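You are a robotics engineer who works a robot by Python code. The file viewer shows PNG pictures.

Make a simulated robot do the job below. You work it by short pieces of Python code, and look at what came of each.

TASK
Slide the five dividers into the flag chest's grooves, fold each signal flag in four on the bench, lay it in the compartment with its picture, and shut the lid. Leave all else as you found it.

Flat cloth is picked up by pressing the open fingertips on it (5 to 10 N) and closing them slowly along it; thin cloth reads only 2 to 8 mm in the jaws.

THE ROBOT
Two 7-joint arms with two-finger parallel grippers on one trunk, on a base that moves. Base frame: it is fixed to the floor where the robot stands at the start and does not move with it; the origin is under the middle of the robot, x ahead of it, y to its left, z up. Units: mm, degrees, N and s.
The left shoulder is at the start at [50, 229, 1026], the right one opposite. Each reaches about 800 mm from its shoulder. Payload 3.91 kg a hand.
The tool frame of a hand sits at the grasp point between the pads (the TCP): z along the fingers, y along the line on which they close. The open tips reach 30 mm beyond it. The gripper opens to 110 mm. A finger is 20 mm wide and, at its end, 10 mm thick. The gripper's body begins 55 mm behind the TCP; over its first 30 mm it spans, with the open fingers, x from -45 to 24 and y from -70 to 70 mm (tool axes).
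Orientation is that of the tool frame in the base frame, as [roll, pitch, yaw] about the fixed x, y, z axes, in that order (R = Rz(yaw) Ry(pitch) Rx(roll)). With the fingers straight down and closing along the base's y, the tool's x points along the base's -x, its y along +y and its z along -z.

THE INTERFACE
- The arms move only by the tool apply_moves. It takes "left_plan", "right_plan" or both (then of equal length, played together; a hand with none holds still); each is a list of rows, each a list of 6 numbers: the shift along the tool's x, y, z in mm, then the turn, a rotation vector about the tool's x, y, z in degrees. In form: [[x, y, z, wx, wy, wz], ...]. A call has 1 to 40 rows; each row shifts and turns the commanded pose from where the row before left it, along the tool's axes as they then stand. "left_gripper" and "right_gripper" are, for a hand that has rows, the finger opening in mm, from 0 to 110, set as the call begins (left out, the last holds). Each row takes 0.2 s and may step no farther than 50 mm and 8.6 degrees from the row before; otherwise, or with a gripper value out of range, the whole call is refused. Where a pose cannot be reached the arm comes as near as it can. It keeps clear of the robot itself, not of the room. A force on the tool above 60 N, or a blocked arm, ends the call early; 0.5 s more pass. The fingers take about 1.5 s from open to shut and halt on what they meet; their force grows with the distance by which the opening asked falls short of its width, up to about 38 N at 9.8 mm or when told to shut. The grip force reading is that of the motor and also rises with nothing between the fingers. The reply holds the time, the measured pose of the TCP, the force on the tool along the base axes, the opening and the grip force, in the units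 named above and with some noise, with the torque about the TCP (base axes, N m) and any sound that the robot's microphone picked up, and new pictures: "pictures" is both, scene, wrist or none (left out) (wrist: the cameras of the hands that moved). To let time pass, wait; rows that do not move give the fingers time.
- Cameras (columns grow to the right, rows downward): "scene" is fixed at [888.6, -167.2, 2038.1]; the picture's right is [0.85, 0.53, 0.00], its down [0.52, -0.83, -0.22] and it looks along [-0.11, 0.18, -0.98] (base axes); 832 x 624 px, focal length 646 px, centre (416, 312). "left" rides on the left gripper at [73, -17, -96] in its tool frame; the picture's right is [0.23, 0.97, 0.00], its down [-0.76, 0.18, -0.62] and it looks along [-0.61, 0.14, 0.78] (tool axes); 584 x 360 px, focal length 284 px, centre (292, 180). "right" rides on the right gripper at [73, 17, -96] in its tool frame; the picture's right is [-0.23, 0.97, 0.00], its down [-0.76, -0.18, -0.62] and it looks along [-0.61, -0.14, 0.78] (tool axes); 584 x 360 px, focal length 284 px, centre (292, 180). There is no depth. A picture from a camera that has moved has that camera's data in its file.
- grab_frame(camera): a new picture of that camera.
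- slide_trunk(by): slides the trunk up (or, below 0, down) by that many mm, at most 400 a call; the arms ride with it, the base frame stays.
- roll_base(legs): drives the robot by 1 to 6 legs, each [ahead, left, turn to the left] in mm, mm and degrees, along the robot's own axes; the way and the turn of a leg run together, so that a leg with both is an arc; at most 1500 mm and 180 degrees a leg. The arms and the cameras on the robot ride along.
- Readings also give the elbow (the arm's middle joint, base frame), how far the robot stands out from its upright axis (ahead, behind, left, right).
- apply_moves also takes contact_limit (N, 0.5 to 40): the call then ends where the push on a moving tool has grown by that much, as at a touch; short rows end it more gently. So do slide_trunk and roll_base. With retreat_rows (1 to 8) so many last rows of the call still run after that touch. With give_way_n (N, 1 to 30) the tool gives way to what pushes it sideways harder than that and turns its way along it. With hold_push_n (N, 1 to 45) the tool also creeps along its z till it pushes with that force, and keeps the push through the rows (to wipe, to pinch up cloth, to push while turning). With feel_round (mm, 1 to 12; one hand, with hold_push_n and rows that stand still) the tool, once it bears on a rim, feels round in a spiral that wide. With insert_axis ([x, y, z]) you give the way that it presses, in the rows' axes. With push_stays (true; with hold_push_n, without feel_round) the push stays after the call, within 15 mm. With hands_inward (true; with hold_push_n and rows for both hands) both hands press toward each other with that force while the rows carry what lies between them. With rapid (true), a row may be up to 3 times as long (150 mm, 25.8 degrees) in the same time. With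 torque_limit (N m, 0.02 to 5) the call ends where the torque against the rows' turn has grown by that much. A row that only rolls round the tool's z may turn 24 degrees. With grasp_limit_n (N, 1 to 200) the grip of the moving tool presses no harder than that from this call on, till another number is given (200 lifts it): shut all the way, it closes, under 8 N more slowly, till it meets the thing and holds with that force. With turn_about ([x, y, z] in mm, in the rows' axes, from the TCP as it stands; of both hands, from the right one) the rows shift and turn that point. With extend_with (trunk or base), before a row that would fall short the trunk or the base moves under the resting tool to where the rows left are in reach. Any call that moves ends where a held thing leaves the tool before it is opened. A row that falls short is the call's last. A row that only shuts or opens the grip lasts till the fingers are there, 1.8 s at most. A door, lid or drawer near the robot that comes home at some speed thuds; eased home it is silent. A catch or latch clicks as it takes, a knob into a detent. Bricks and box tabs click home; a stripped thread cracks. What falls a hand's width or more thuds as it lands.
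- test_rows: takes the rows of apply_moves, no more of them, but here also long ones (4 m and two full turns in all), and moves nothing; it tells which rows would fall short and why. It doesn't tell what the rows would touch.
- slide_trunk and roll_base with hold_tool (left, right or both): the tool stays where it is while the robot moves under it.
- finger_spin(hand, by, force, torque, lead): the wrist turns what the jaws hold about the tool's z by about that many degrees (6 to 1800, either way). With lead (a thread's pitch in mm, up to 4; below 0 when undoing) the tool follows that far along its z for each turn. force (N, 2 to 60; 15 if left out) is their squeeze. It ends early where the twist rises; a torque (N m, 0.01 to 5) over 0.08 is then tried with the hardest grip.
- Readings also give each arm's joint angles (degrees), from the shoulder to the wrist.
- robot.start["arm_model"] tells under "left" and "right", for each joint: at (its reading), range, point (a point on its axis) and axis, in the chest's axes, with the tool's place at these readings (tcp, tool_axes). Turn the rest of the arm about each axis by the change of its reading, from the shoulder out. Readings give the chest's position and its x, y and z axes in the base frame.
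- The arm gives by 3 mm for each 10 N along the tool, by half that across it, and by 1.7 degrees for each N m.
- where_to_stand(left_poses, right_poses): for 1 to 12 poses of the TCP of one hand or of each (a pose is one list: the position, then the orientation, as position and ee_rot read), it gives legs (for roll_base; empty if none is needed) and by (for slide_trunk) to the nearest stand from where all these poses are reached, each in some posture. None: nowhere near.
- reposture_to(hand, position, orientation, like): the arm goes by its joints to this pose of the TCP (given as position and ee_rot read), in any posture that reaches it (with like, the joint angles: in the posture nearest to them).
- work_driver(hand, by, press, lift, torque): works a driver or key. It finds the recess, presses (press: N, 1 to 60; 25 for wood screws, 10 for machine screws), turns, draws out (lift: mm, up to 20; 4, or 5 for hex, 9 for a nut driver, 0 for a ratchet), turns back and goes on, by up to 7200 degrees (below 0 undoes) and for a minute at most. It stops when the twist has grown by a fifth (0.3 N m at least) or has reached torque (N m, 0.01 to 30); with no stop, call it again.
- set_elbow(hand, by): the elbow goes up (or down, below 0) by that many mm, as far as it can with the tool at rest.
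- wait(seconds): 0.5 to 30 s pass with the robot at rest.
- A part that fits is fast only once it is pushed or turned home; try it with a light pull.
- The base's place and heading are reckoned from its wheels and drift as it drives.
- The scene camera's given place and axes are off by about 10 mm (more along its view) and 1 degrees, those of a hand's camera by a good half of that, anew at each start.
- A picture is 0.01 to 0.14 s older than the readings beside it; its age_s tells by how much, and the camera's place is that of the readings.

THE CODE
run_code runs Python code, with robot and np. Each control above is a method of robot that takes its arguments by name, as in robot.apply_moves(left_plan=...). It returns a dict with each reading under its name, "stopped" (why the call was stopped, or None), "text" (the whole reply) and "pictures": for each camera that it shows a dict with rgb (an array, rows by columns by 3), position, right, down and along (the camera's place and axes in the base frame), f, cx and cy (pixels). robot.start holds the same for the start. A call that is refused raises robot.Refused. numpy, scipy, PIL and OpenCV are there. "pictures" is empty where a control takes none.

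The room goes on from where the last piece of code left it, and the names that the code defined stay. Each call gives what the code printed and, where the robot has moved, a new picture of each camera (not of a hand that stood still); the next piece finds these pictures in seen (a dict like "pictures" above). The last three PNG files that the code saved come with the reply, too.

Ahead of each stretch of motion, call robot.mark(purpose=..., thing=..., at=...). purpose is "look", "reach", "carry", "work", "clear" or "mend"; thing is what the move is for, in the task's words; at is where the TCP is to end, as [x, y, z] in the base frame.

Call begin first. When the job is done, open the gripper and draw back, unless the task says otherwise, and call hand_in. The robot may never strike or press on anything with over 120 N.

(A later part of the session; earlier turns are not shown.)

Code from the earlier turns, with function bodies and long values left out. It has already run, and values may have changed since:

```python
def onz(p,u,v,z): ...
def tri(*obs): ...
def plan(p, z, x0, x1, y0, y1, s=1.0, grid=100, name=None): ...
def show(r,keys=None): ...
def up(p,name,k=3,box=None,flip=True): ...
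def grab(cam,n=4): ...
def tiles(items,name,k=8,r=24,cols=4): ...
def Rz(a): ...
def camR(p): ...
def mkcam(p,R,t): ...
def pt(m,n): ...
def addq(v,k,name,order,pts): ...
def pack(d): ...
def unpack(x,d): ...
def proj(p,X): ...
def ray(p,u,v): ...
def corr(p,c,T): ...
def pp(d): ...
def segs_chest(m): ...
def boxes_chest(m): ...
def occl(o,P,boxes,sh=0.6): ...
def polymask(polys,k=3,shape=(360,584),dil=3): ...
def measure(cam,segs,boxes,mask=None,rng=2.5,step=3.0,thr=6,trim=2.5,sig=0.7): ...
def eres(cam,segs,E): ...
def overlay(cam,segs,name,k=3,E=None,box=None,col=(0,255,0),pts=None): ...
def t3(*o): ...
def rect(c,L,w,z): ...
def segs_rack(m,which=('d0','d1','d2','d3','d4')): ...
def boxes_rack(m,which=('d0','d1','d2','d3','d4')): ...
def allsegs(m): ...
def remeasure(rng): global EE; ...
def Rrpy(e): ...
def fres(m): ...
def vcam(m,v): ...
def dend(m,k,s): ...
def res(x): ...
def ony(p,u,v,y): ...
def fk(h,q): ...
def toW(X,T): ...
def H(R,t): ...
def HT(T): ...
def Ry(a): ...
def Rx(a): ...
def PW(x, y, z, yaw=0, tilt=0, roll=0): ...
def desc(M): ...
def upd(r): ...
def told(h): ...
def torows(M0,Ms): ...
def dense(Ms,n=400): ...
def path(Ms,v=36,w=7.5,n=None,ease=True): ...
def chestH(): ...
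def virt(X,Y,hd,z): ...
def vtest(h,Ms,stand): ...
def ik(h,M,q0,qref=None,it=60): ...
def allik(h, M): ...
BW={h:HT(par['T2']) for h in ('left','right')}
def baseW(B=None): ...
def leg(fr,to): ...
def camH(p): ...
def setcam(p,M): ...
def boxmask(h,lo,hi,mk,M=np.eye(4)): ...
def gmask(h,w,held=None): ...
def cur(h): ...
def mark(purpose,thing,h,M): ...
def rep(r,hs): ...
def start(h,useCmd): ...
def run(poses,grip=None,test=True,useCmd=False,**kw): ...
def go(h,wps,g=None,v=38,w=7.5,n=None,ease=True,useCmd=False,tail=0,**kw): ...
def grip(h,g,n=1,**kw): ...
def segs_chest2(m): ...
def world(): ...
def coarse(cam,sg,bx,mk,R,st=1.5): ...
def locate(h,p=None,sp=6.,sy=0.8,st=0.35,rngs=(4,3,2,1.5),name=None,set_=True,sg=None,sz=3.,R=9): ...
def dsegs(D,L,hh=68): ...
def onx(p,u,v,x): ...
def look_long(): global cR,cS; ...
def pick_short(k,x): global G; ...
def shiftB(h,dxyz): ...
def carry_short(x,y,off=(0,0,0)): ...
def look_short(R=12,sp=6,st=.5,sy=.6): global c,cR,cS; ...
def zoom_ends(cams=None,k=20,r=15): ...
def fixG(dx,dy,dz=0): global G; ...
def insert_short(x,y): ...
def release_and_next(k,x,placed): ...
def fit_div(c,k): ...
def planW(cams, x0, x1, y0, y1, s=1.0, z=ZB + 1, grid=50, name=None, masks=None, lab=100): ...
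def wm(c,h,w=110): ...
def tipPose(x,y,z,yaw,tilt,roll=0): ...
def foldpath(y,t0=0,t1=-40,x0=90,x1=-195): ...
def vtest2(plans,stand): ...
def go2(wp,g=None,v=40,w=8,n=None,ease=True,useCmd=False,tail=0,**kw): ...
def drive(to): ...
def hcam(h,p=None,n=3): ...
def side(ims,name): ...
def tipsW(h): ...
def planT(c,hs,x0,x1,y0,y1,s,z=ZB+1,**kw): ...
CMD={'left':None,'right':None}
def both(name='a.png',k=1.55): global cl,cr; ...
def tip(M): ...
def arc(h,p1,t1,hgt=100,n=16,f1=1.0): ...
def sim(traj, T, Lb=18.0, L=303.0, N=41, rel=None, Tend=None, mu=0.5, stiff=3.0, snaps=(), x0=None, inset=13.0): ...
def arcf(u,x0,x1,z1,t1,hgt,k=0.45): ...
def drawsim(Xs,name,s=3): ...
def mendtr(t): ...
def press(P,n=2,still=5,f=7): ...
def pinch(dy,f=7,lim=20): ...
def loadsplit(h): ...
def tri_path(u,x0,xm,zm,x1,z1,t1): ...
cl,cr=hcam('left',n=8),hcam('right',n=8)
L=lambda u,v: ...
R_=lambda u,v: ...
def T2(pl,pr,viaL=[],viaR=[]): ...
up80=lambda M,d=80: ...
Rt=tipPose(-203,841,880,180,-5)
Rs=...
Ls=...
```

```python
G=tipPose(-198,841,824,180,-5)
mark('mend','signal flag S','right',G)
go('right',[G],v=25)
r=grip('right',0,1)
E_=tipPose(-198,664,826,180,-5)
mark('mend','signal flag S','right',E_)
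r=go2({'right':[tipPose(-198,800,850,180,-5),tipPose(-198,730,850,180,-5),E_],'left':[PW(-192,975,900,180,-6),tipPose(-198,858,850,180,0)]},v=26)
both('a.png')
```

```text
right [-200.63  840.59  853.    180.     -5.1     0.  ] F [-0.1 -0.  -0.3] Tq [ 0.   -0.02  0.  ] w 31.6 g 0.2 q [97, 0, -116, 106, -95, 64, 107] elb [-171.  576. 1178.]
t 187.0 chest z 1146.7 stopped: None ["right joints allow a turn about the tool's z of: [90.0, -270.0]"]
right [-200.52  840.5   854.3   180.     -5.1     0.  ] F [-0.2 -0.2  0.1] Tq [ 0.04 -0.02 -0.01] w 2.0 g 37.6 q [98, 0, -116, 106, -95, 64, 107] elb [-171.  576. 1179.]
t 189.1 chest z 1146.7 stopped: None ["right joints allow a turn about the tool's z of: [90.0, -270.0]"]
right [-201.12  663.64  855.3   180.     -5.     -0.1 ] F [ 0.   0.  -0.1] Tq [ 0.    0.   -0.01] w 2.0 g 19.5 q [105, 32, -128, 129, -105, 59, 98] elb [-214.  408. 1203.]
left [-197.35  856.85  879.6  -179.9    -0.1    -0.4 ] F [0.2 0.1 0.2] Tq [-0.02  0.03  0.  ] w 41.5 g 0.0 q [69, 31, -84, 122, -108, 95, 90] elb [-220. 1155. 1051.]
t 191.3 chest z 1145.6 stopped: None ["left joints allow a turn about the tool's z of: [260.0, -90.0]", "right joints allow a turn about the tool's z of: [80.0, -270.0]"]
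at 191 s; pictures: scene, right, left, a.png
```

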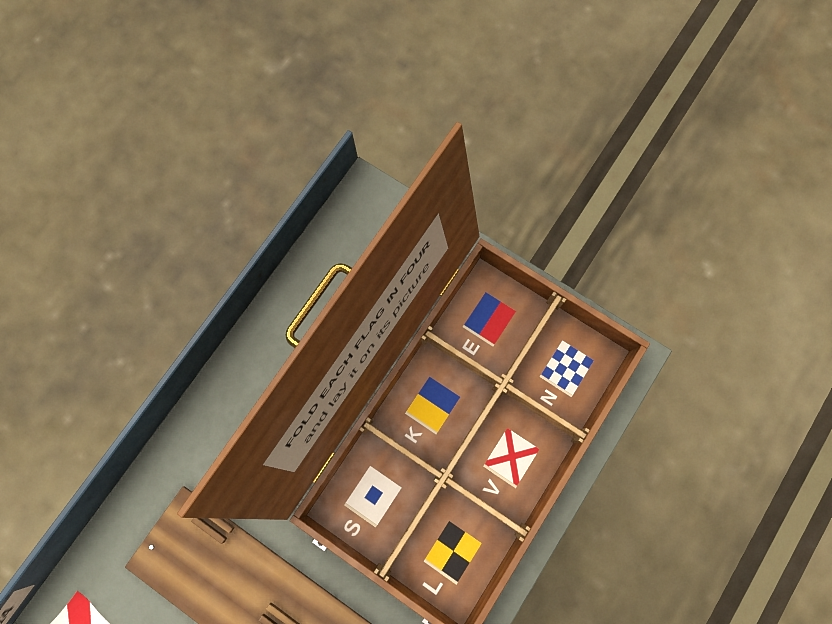

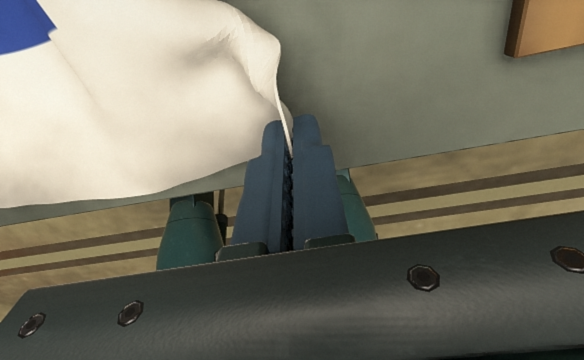

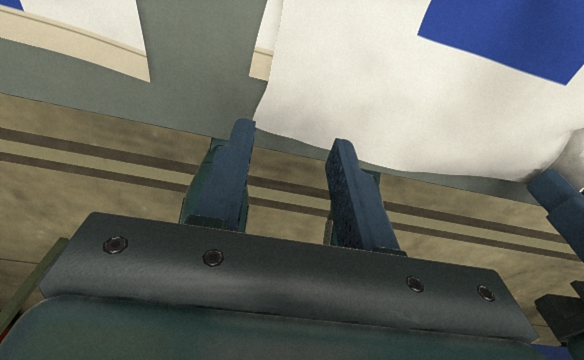

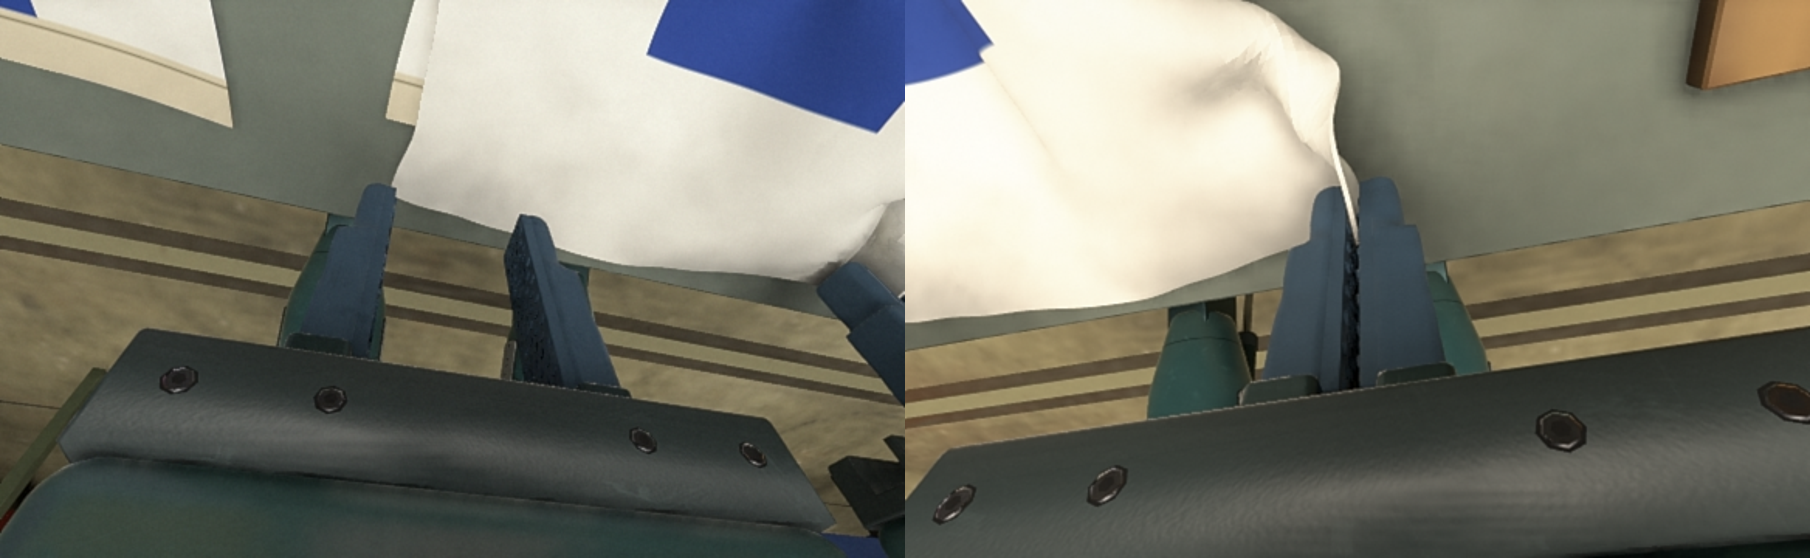

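```python
for uv in [(255,128),(270,80),(275,40),(300,141),(330,148),(400,170),(250,76),(150,82)]: print(uv,onz(cl,*uv,801).round(1))
planW([cl,cr],-260,-60,560,1000,3,z=801,grid=20,lab=40,name='a.png')
```

```text
(255, 128) [-218.9  879.1  801. ]
(270, 80) [-183.   875.1  801. ]
(275, 40) [-159.4  876.7  801. ]
(300, 141) [-221.8  845.4  801. ]
(330, 148) [-222.5  822.1  801. ]
(400, 170) [-229.2  761.6  801. ]
(250, 76) [-183.4  887.8  801. ]
(150, 82) [-201.9  949.1  801. ]
at 191 s; pictures: a.png
```

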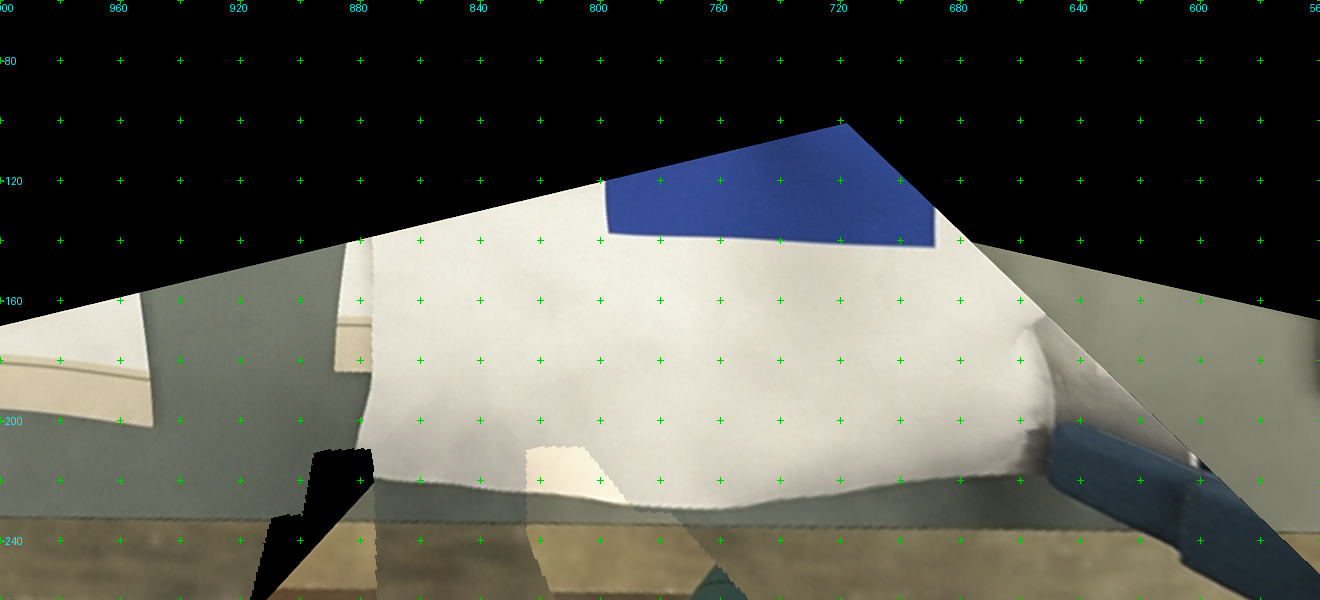

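```python
def pinch(dy,f=7,lim=20,n=6,still=4):
    a={}
    for h,d in dy.items(): a[h+'_plan']=[[0,d/n,0,0,0,0]]*n+[[0]*6]*still;a[h+'_gripper']=0;CMD[h]=None
    r=upd(robot.apply_moves(**a,hold_push_n=f,grasp_limit_n=lim));rep(r,list(dy));return r
def rep(r,hs):
    for h in hs:
        print(h,desc(cur(h)),'tip',tip(cur(h)).round(1),'F',np.round(BW[h][:3,:3]@np.array(r[h+'_wrist_force']),1),'w',r[h+'_gripper_width'],'g',r[h+'_gripper_force'],'q',np.round(r[h+'_joint angles']).astype(int).tolist(),'elb',np.round((BW[h]@np.r_[r[h+'_elbow'],1])[:3]))
    known=('t:','left_','right_','trunk travel','robot x','stands out','chest ','left joints','right joints')
    print('t',r['t'],'chest z',r['chest position'][2],'stopped:',r['stopped'],[l for l in r['text'].split('\n') if not l.startswith(known)])
P=tipPose(-204,848,804,180,0)
mark('mend','signal flag S','left',P)
go('left',[tipPose(-204,848,810,180,0)],v=22)
press({'left':P})
pinch({'left':17})
both('a.png')
```

```text
left [-203.81  848.62  840.1  -179.9     0.2     0.  ] tip [-203.9  848.6  810.1] F [0.  0.  0.1] w 41.5 g 0.1 q [66, 30, -89, 120, -113, 91, 90] elb [-224. 1148. 1034.]
t 192.6 chest z 1147.5 stopped: None []
left [-203.71  847.63  832.    180.     -0.2     0.2 ] tip [-203.6  847.5  802. ] F [-0.8  0.6  8.9] w 40.5 g 0.6 q [65, 30, -90, 119, -115, 90, 89] elb [-225. 1148. 1030.]
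t 194.2 chest z 1147.6 stopped: None []
left [-204.04  831.    831.6   179.9    -0.1    -0.  ] tip [-204.   831.   801.6] F [-0.3  1.6  8. ] w 2.7 g 20.2 q [65, 26, -90, 117, -115, 91, 90] elb [-218. 1132. 1026.]
t 196.8 chest z 1147.6 stopped: None []
at 197 s; pictures: scene, left, a.png
```

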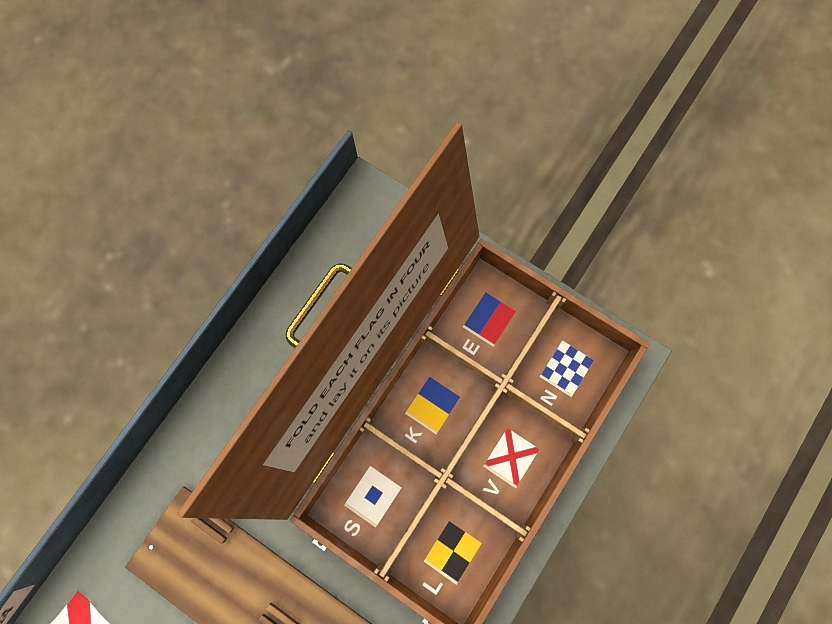

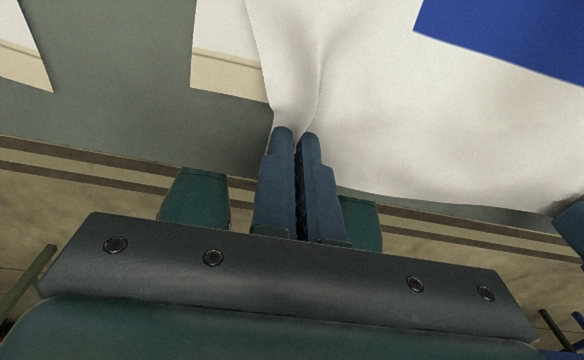

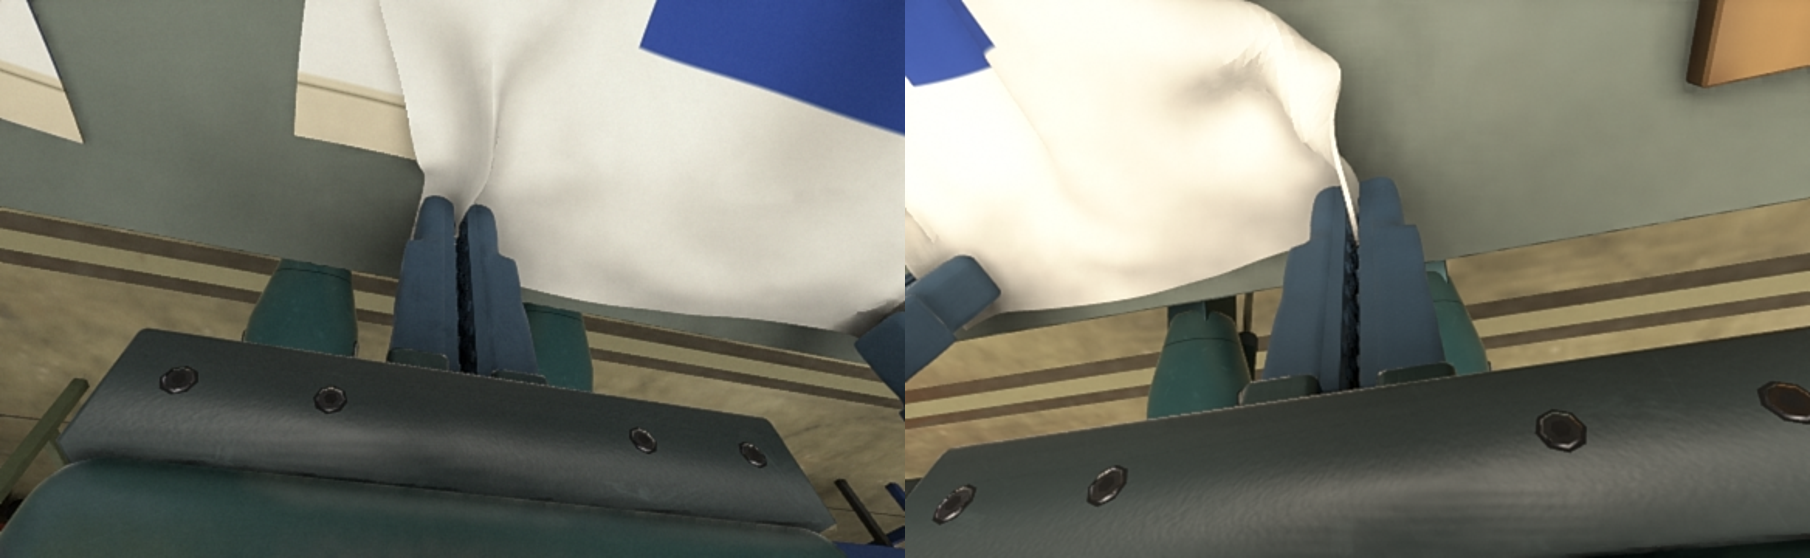

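```python
YL,YR=838,662
def LR(x,z,t,dz=0): return tipPose(x,YL,z,180,t),tipPose(x,YR,z+dz,180,t)
W_=[LR(-190,860,-3,10),LR(-110,1000,-10,8),LR(0,1090,-16,8),LR(50,1105,-18,8)]
mark('mend','signal flag S','left',W_[-1][0])
r=go2({'left':[w[0] for w in W_],'right':[w[1] for w in W_]},v=34,tail=2)
both('a.png')
```

```text
left [  40.1   837.98 1132.   -179.9   -17.8     0.5 ] tip [  49.3  837.7 1103.4] F [ 0.2 -3.4 -0.2] w 2.7 g 19.8 q [102, 15, -78, 72, -98, 98, 56] elb [-182. 1073. 1217.]
right [  41.72  662.94 1141.7   180.    -17.6    -0.2 ] tip [  50.8  663.  1113.1] F [0.1 3.  0.5] w 2.0 g 19.1 q [122, 24, -108, 75, -74, 82, 49] elb [-228.  452. 1296.]
t 200.3 chest z 1146.9 stopped: None []
at 200 s; pictures: scene, right, left, a.png
```

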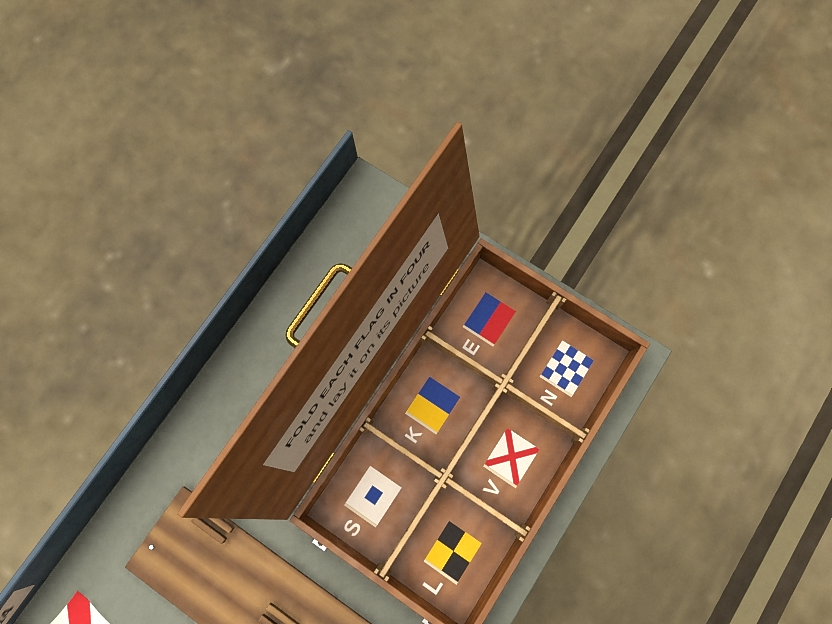

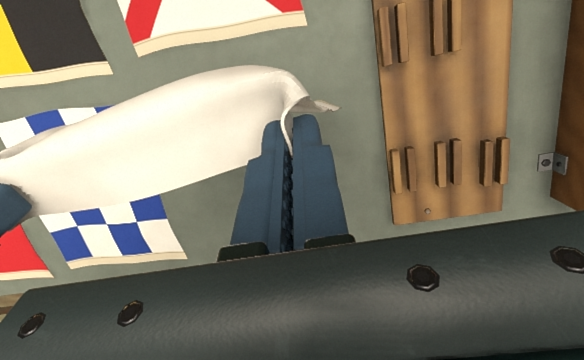

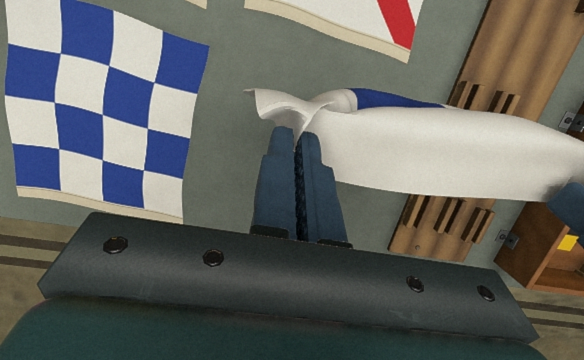

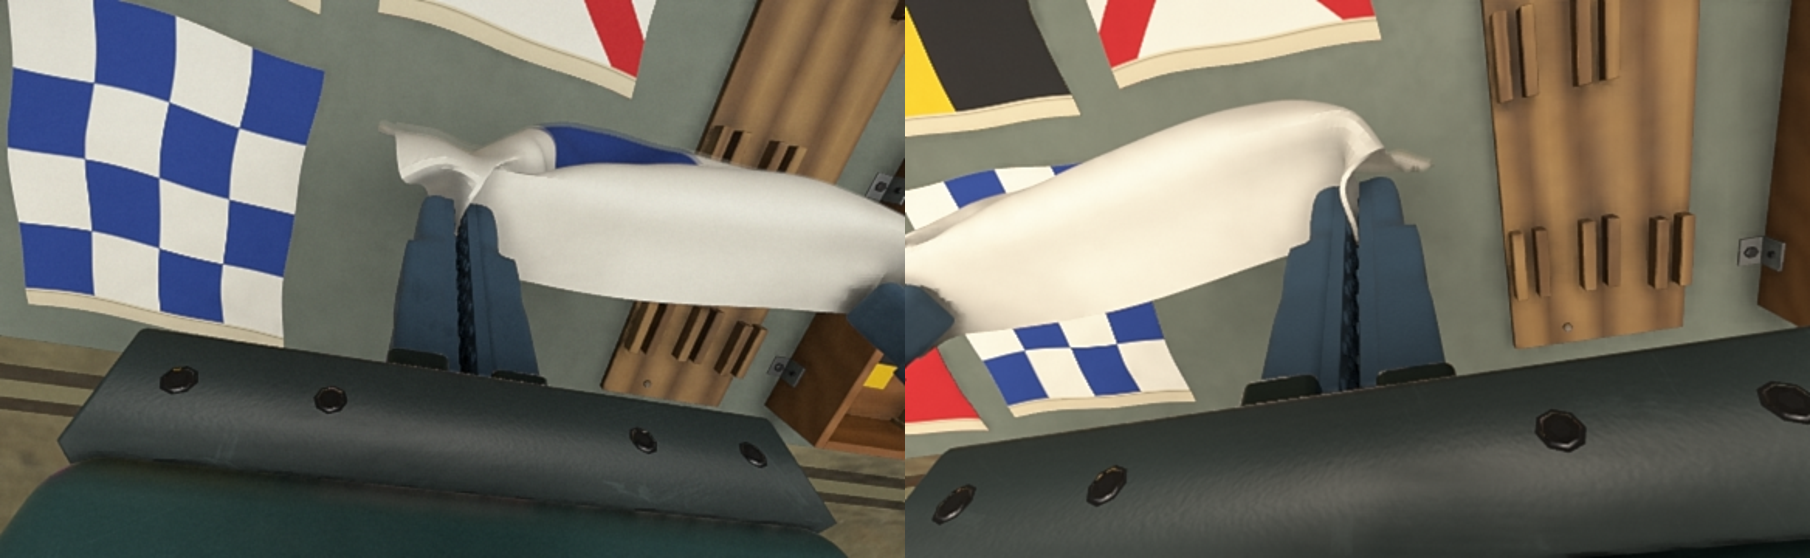

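```python
YL,YR=836,664
W_=[LR(84,1104,-21,8),LR(50,1072,-18,8),LR(-50,980,-12,8),LR(-140,880,-5,8),LR(-198,805,0,10)]
mark('mend','signal flag S','left',W_[-1][0])
r=go2({'left':[w[0] for w in W_],'right':[w[1] for w in W_]},v=28)
Lr=[tipPose(-198,836+17*k/5,804.5,180,0) for k in range(1,6)];Rr=[tipPose(-198,664-14*k/5,815-1.5*k,180,0) for k in range(1,6)]
mark('clear','signal flag S','left',Lr[-1])
r=run({'left':Lr,'right':Rr},{'left':40,'right':40})
both('a.png')
```

```text
left [-197.24  837.96  833.6  -179.8    -0.3    -0.3 ] tip [-197.1  838.1  803.6] F [ 0.5 -1.3  0.9] w 2.7 g 20.2 q [71, 27, -94, 117, -112, 87, 92] elb [-211. 1136. 1050.]
right [-197.4   662.63  842.9   179.7    -0.2     0.3 ] tip [-197.3  662.5  812.9] F [0.1 1.4 0.4] w 2.0 g 19.2 q [103, 32, -128, 124, -99, 58, 92] elb [-211.  410. 1193.]
t 204.4 chest z 1146.1 stopped: None []
left [-197.09  853.46  833.9  -179.8     0.1    -0.  ] tip [-197.1  853.5  803.9] F [ 0.2  0.1 -0.2] w 39.4 g 0.0 q [70, 31, -94, 119, -112, 86, 90] elb [-217. 1152. 1053.]
right [-197.13  648.88  837.7  -179.9     0.1    -0.2 ] tip [-197.2  649.   807.7] F [-0.1 -0.1  0. ] w 40.1 g 0.1 q [100, 36, -126, 124, -101, 60, 89] elb [-221.  390. 1180.]
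t 205.8 chest z 1146.8 stopped: None []
at 206 s; pictures: scene, right, left, a.png
```

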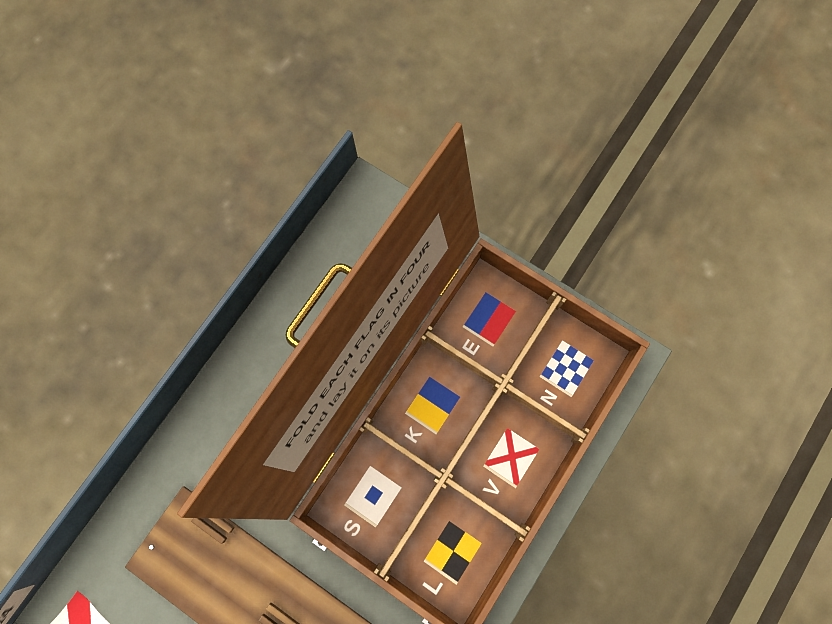

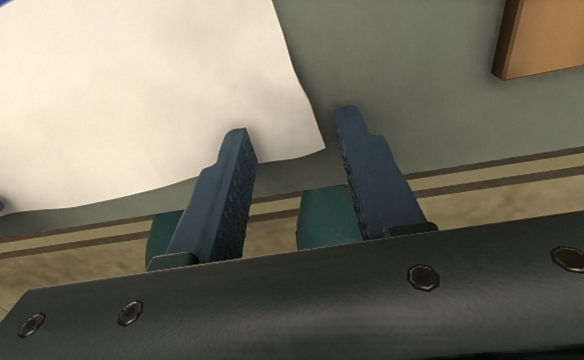

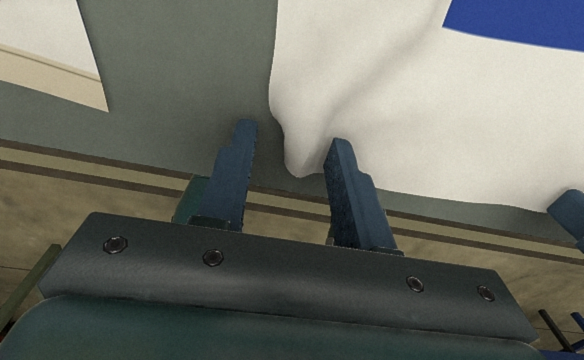

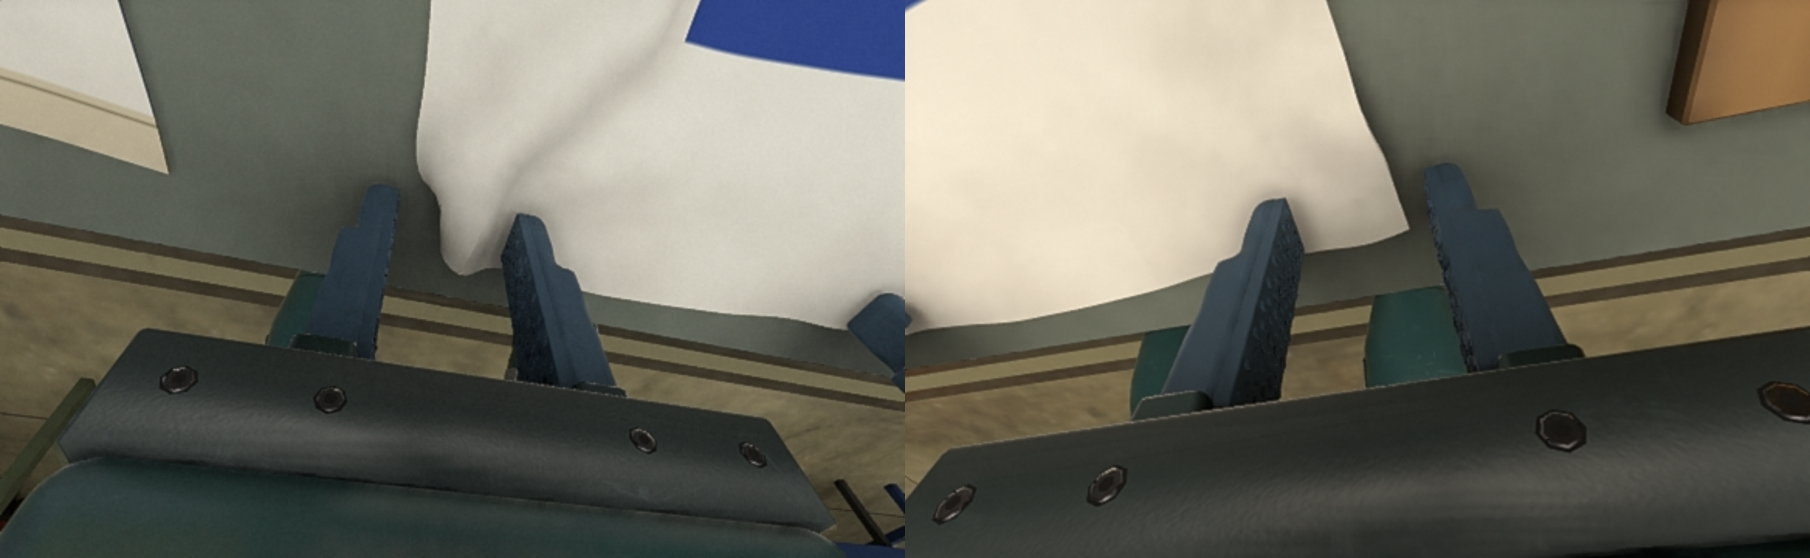

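```python
def fold1_wps(xe,yc,s,tilt,y0=None,roll=30,zl=814):
    # lift by the middle, then lay toward s*Y (s=+1: toward +Y)
    if y0 is None: y0=yc-s*55
    r=s*roll
    return [tipPose(xe,yc-s*8,850,180,tilt,0),tipPose(xe,y0+s*10,912,180,tilt,0),tipPose(xe,y0+s*8,924,180,tilt,0),tipPose(xe,y0+s*50,900,180,tilt,.25*r),tipPose(xe,y0+s*100,855,180,tilt,.65*r),tipPose(xe,y0+s*140,zl,180,tilt,r)]
for near,far in (('left','right'),('right','left')):
  for s in (1,-1):
    pl={near:[tipPose(-198,760+(60 if near=='left' else -60),860,180,0),tipPose(-200,760,803,180,0)]+fold1_wps(-200,760,s,0,roll=40),far:[tipPose(0,760+(90 if far=='left' else -90),880,180,0),tipPose(75,760,803,180,0)]+fold1_wps(75,760,s,0,roll=40)}
    yt=760+s*50;yo=760-s*50
    pl['left']+=[tipPose(-200 if near=='left' else 75,850,900,200,0),tipPose(-60,815,850,270,10),tipPose(-60,812,803,270,10),tipPose(-30,812,945,270,10),H(Ry(-35),[-190,812,815])@tipPose(0,0,0,270,10)]
    pl['right']+=[tipPose(-200 if near=='right' else 75,670,900,160,0),tipPose(-60,705,850,90,10),tipPose(-60,708,803,90,10),tipPose(-30,708,945,90,10),H(Ry(-35),[-190,708,815])@tipPose(0,0,0,90,10)]
    print(near,'near',s,robot.test_rows(**{h+'_plan':torows(cur(h),pl[h]) for h in pl})['text'])
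print(Ry(-35)@[0,0,-1])
```

```text
left near 1 left hand would fall short: row 13 (row 13: joint 5, 7 at its end (1 is at the shoulder); short by 20.0 mm and 3.0 degrees; another posture of the arm reaches the last pose; with extend_with the robot looks for a place from which the rows are in reach)
right hand would fall short: row 7, 8, 9, 13 (row 7: the arm is stretched; short by 61.0 mm and 13.0 degrees; another posture of the arm reaches the last pose; with extend_with the robot looks for a place from which the rows are in reach)
left near -1 left hand would fall short: row 8, 13 (row 8: joint 2, 6 at its end (1 is at the shoulder); short by 30.0 mm and 6.0 degrees; another posture of the arm reaches the last pose; with extend_with the robot looks for a place from which the rows are in reach)
right hand would fall short: row 13 (row 13: joint 5, 7 at its end (1 is at the shoulder); short by 15.0 mm and 2.0 degrees; another posture of the arm reaches the last pose; with extend_with the robot looks for a place from which the rows are in reach)
right near 1 left hand would fall short: row 2, 3, 4, 5, 13 (row 2: the arm is stretched; short by 9.0 mm and 0.0 degrees; another posture of the arm reaches the last pose; with extend_with the robot looks for a place from which the rows are in reach)
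right hand would fall short: row 13 (row 13: joint 5, 7 at its end (1 is at the shoulder); short by 15.0 mm and 2.0 degrees; another posture of the arm reaches the last pose; with extend_with the robot looks for a place from which the rows are in reach)
right near -1 left hand would fall short: row 2, 6, 7, 8, 9, 13 (row 2: the arm is stretched; short by 9.0 mm and 0.0 degrees; another posture of the arm reaches the last pose; with extend_with the robot looks for a place from which the rows are in reach)
right hand would fall short: row 13 (row 13: joint 5, 7 at its end (1 is at the shoulder); short by 15.0 mm and 2.0 degrees; another posture of the arm reaches the last pose; with extend_with the robot looks for a place from which the rows are in reach)
[ 0.57  0.   -0.82]
at 206 s; pictures: scene
```

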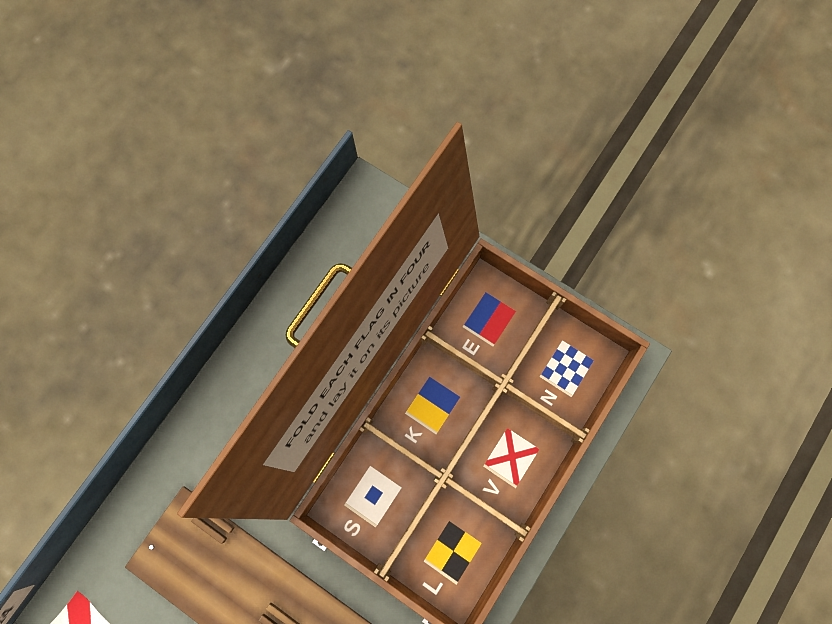

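```python
def RY(a,p,M): return H(Ry(a),p)@M
near,far='left','right'
for s,roll in ((-1,25),(-1,30),(1,20)):
  for lay in (-1,1):
    pl={near:[tipPose(-198,760+60,860,180,0),tipPose(-200,760,803,180,0)]+fold1_wps(-200,760,s,0,roll=roll),far:[tipPose(0,760-90,880,180,0),tipPose(75,760,803,180,0)]+fold1_wps(75,760,s,0,roll=roll)}
    pl['left']+=[tipPose(-200,850,900,160,0),tipPose(-60,815,850,90,-25),tipPose(-60,812,803,90,-25),tipPose(-60-30*lay,812,945,90,-25),RY(35*lay,[-60+130*lay,812,815],tipPose(0,0,0,90,-25))]
    pl['right']+=[tipPose(40,670,900,200,0),tipPose(-60,705,850,270,-25),tipPose(-60,708,803,270,-25),tipPose(-60-30*lay,708,945,270,-25),RY(35*lay,[-60+130*lay,708,815],tipPose(0,0,0,270,-25))]
    print(s,roll,lay,robot.test_rows(**{h+'_plan':torows(cur(h),pl[h]) for h in pl})['text'])
```

```text
-1 25 -1 left hand would fall short: row 13 (row 13: joint 5 at its end (1 is at the shoulder); short by 10.0 mm and 2.0 degrees; another posture of the arm reaches the last pose; with extend_with the robot looks for a place from which the rows are in reach)
-1 25 1 left hand would fall short: row 13 (row 13: the arm is stretched; short by 61.0 mm and 10.0 degrees; no clear posture reaches the last pose from here; it does with the base 200.0 mm ahead and 0.0 to the left; with extend_with the robot looks for a place from which the rows are in reach)
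right hand would fall short: row 13 (row 13: the arm is stretched; short by 56.0 mm and 9.0 degrees; no clear posture reaches the last pose from here; it does with the base 100.0 mm ahead and 0.0 to the left and the trunk moved by -150.0; with extend_with the robot looks for a place from which the rows are in reach)
-1 30 -1 left hand would fall short: row 8, 13 (row 8: joint 2, 6 at its end (1 is at the shoulder); short by 4.0 mm and 1.0 degrees; another posture of the arm reaches the last pose; with extend_with the robot looks for a place from which the rows are in reach)
-1 30 1 left hand would fall short: row 8, 13 (row 8: joint 2, 6 at its end (1 is at the shoulder); short by 4.0 mm and 1.0 degrees; no clear posture reaches the last pose from here; it does with the base 200.0 mm ahead and 0.0 to the left; with extend_with the robot looks for a place from which the rows are in reach)
right hand would fall short: row 13 (row 13: the arm is stretched; short by 56.0 mm and 9.0 degrees; no clear posture reaches the last pose from here; it does with the base 100.0 mm ahead and 0.0 to the left and the trunk moved by -150.0; with extend_with the robot looks for a place from which the rows are in reach)
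1 20 -1 left hand would fall short: row 13 (row 13: joint 5 at its end (1 is at the shoulder); short by 10.0 mm and 2.0 degrees; another posture of the arm reaches the last pose; with extend_with the robot looks for a place from which the rows are in reach)
right hand would fall short: row 7, 8, 9 (row 7: the arm is stretched; short by 36.0 mm and 4.0 degrees; another posture of the arm reaches the last pose; with extend_with the robot looks for a place from which the rows are in reach)
1 20 1 left hand would fall short: row 13 (row 13: the arm is stretched; short by 61.0 mm and 10.0 degrees; no clear posture reaches the last pose from here; it does with the base 200.0 mm ahead and 0.0 to the left; with extend_with the robot looks for a place from which the rows are in reach)
right hand would fall short: row 7, 8, 9, 13 (row 7: the arm is stretched; short by 36.0 mm and 4.0 degrees; no clear posture reaches the last pose from here; it does with the base 100.0 mm ahead and 0.0 to the left and the trunk moved by -150.0; with extend_with the robot looks for a place from which the rows are in reach)
at 206 s; pictures: scene
```

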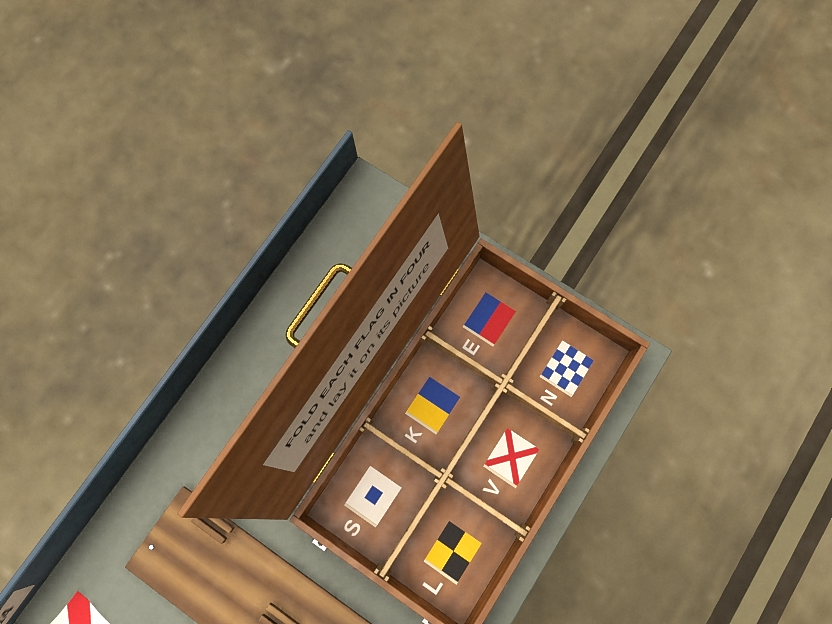

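```python
Lp=tipPose(-200,762,865,180,0);Rp=tipPose(62,762,885,180,0)
mark('reach','signal flag S','left',Lp)
r=go2({'left':[tipPose(-198,853,845,180,0),tipPose(-200,820,870,180,0),Lp],'right':[tipPose(-185,650,850,180,0),tipPose(-60,670,885,180,0),Rp]},v=42)
both('a.png')
planW([cl,cr],-260,160,580,980,2.2,z=801,grid=20,lab=40,name='b.png')
```

```text
left [-201.06  761.72  895.    179.7     0.     -0.2 ] tip [-201.1  761.8  865. ] F [-0.1  0.3  0. ] w 39.4 g 0.0 q [77, 13, -90, 111, -103, 92, 98] elb [-179. 1060. 1078.]
right [  61.32  763.79  915.   -179.9     0.1     0.2 ] tip [ 61.3 763.7 885. ] F [-0.4  0.2 -0.3] w 40.1 g 0.2 q [94, -1, -110, 44, -73, 79, 42] elb [-170.  581. 1159.]
t 208.2 chest z 1146.9 stopped: None []
at 208 s; pictures: scene, right, left, a.png, b.png
```

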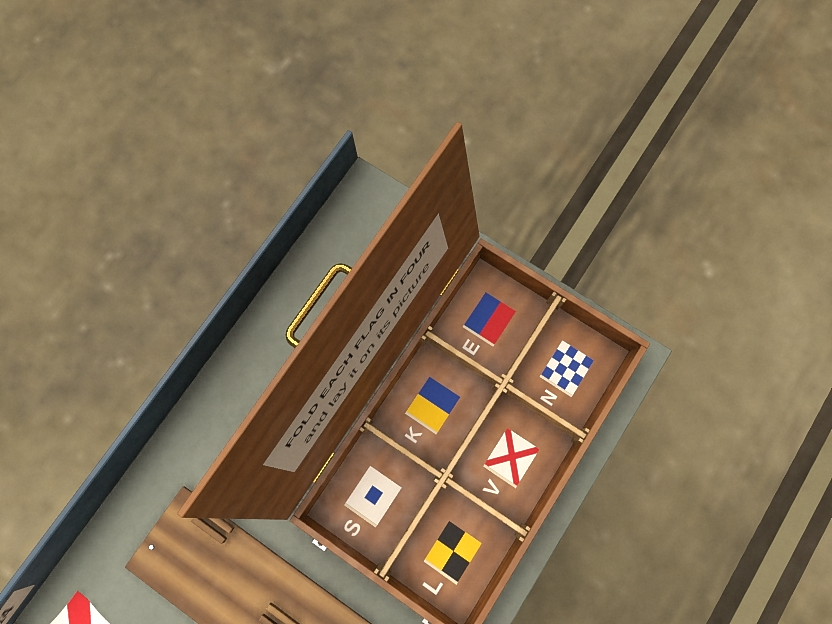

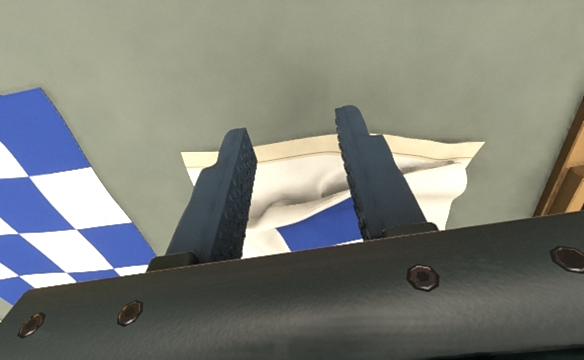

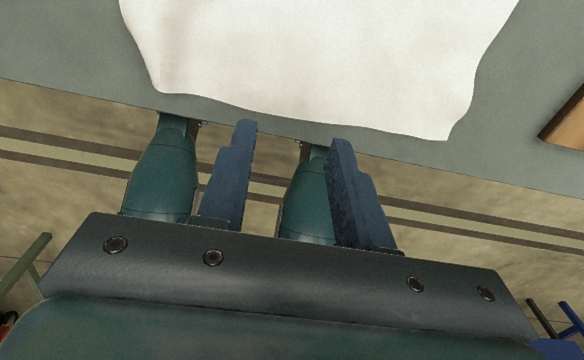

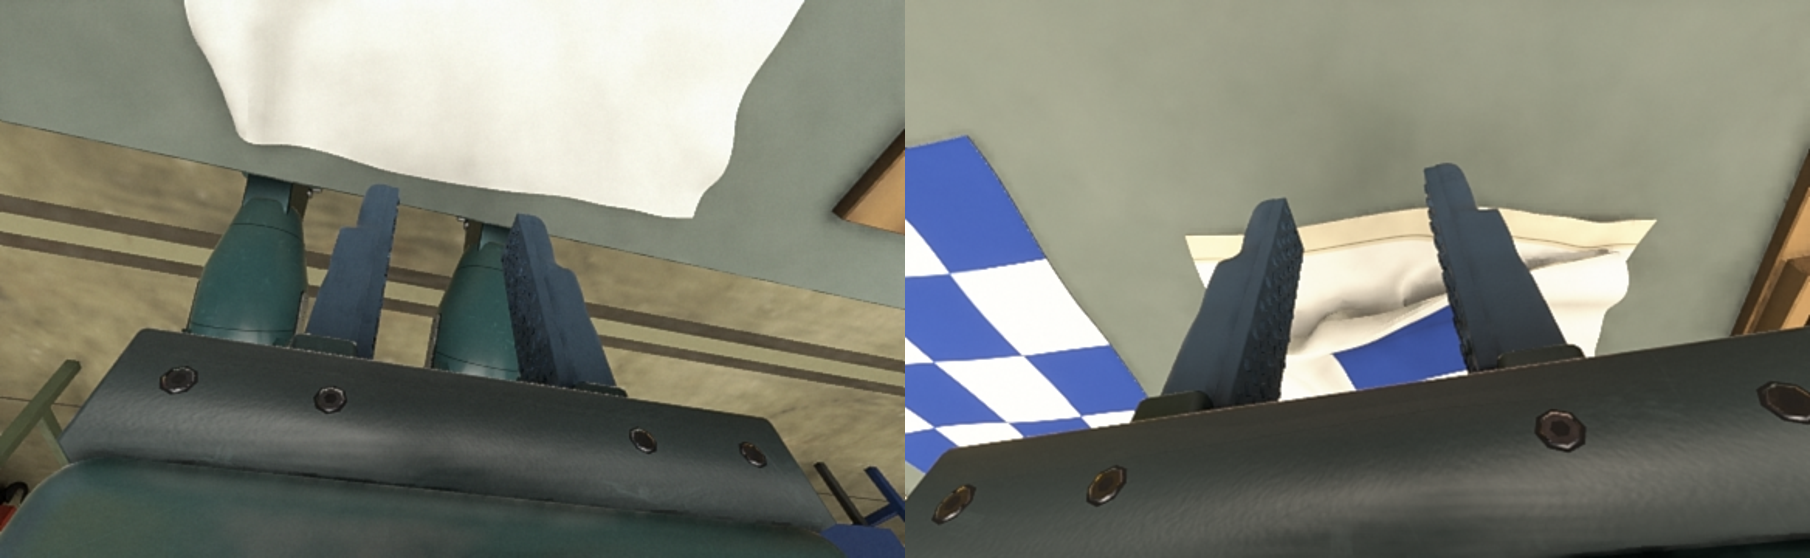

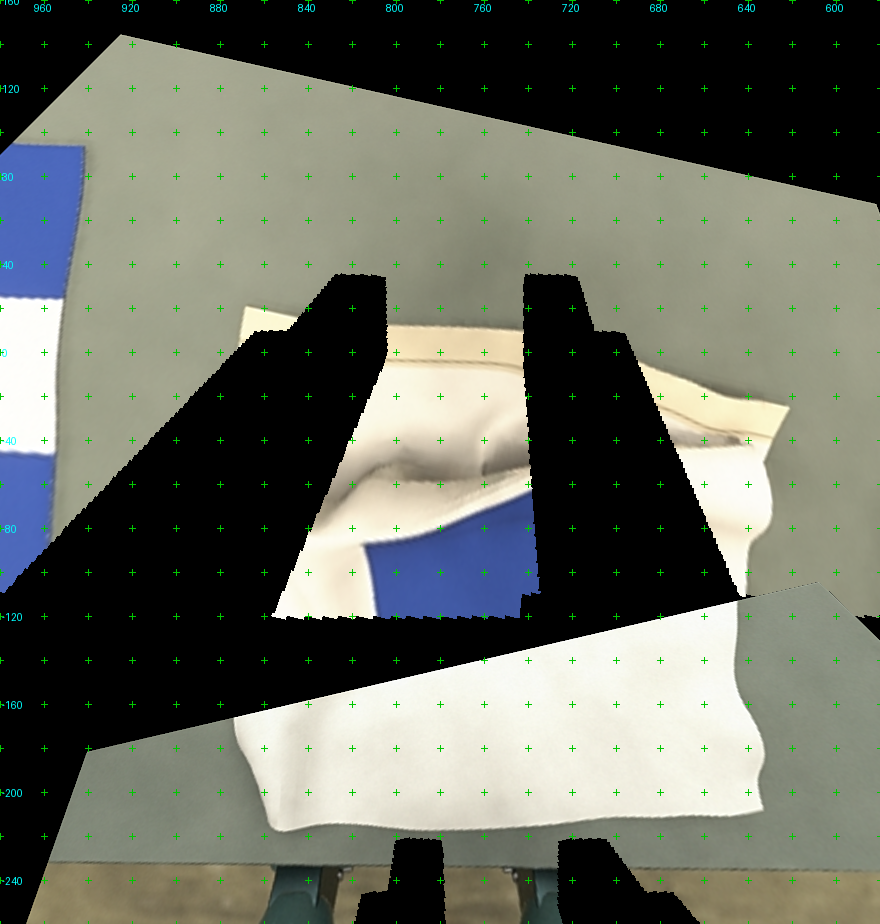

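```python
P={'left':tipPose(-204,769,803.5,180,0),'right':tipPose(-2,753,804.5,180,0)}
mark('reach','signal flag S','left',P['left'])
go2({h:[H(np.eye(3),[0,0,7])@P[h]] for h in P},v=30)
press(P,still=4)
pinch({'left':0,'right':0})
both('a.png')
```

```text
left [-203.17  769.24  840.9  -179.8     0.1    -0.1 ] tip [-203.2  769.3  810.9] F [0.3 0.2 0.1] w 39.4 g 0.1 q [72, 14, -95, 110, -110, 88, 97] elb [-188. 1068. 1051.]
right [ -1.33 751.47 841.1  180.    -0.1    0.  ] tip [ -1.3 751.5 811.1] F [ 0.2 -0.4  0. ] w 40.1 g 0.1 q [91, 9, -115, 68, -79, 67, 57] elb [-170.  529. 1144.]
t 209.6 chest z 1146.9 stopped: None []
left [-204.48  768.29  831.6   179.6    -0.4     0.  ] tip [-204.3  768.3  801.6] F [-0.4  1.3  8.2] w 39.8 g 0.1 q [71, 14, -96, 109, -111, 87, 96] elb [-190. 1068. 1046.]
right [  -1.81  754.13  835.1  -179.9    -0.2     0.2 ] tip [ -1.7 754.  805.1] F [ 0.4 -1.5  6. ] w 40.1 g 0.0 q [90, 8, -116, 67, -80, 67, 57] elb [-170.  533. 1139.]
t 210.9 chest z 1147.0 stopped: None []
left [-204.39  768.4   831.7   179.6    -0.3     0.2 ] tip [-204.2  768.3  801.7] F [0.6 0.2 7.4] w 2.0 g 20.1 q [71, 14, -96, 109, -111, 87, 96] elb [-190. 1068. 1046.]
right [ -1.66 754.55 835.1  179.8   -0.4    0.  ] tip [ -1.4 754.5 805.1] F [-0.7 -1.3  5.5] w 2.0 g 19.1 q [90, 8, -116, 67, -80, 67, 57] elb [-171.  533. 1140.]
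t 214.9 chest z 1147.1 stopped: None []
at 215 s; pictures: scene, right, left, a.png
```

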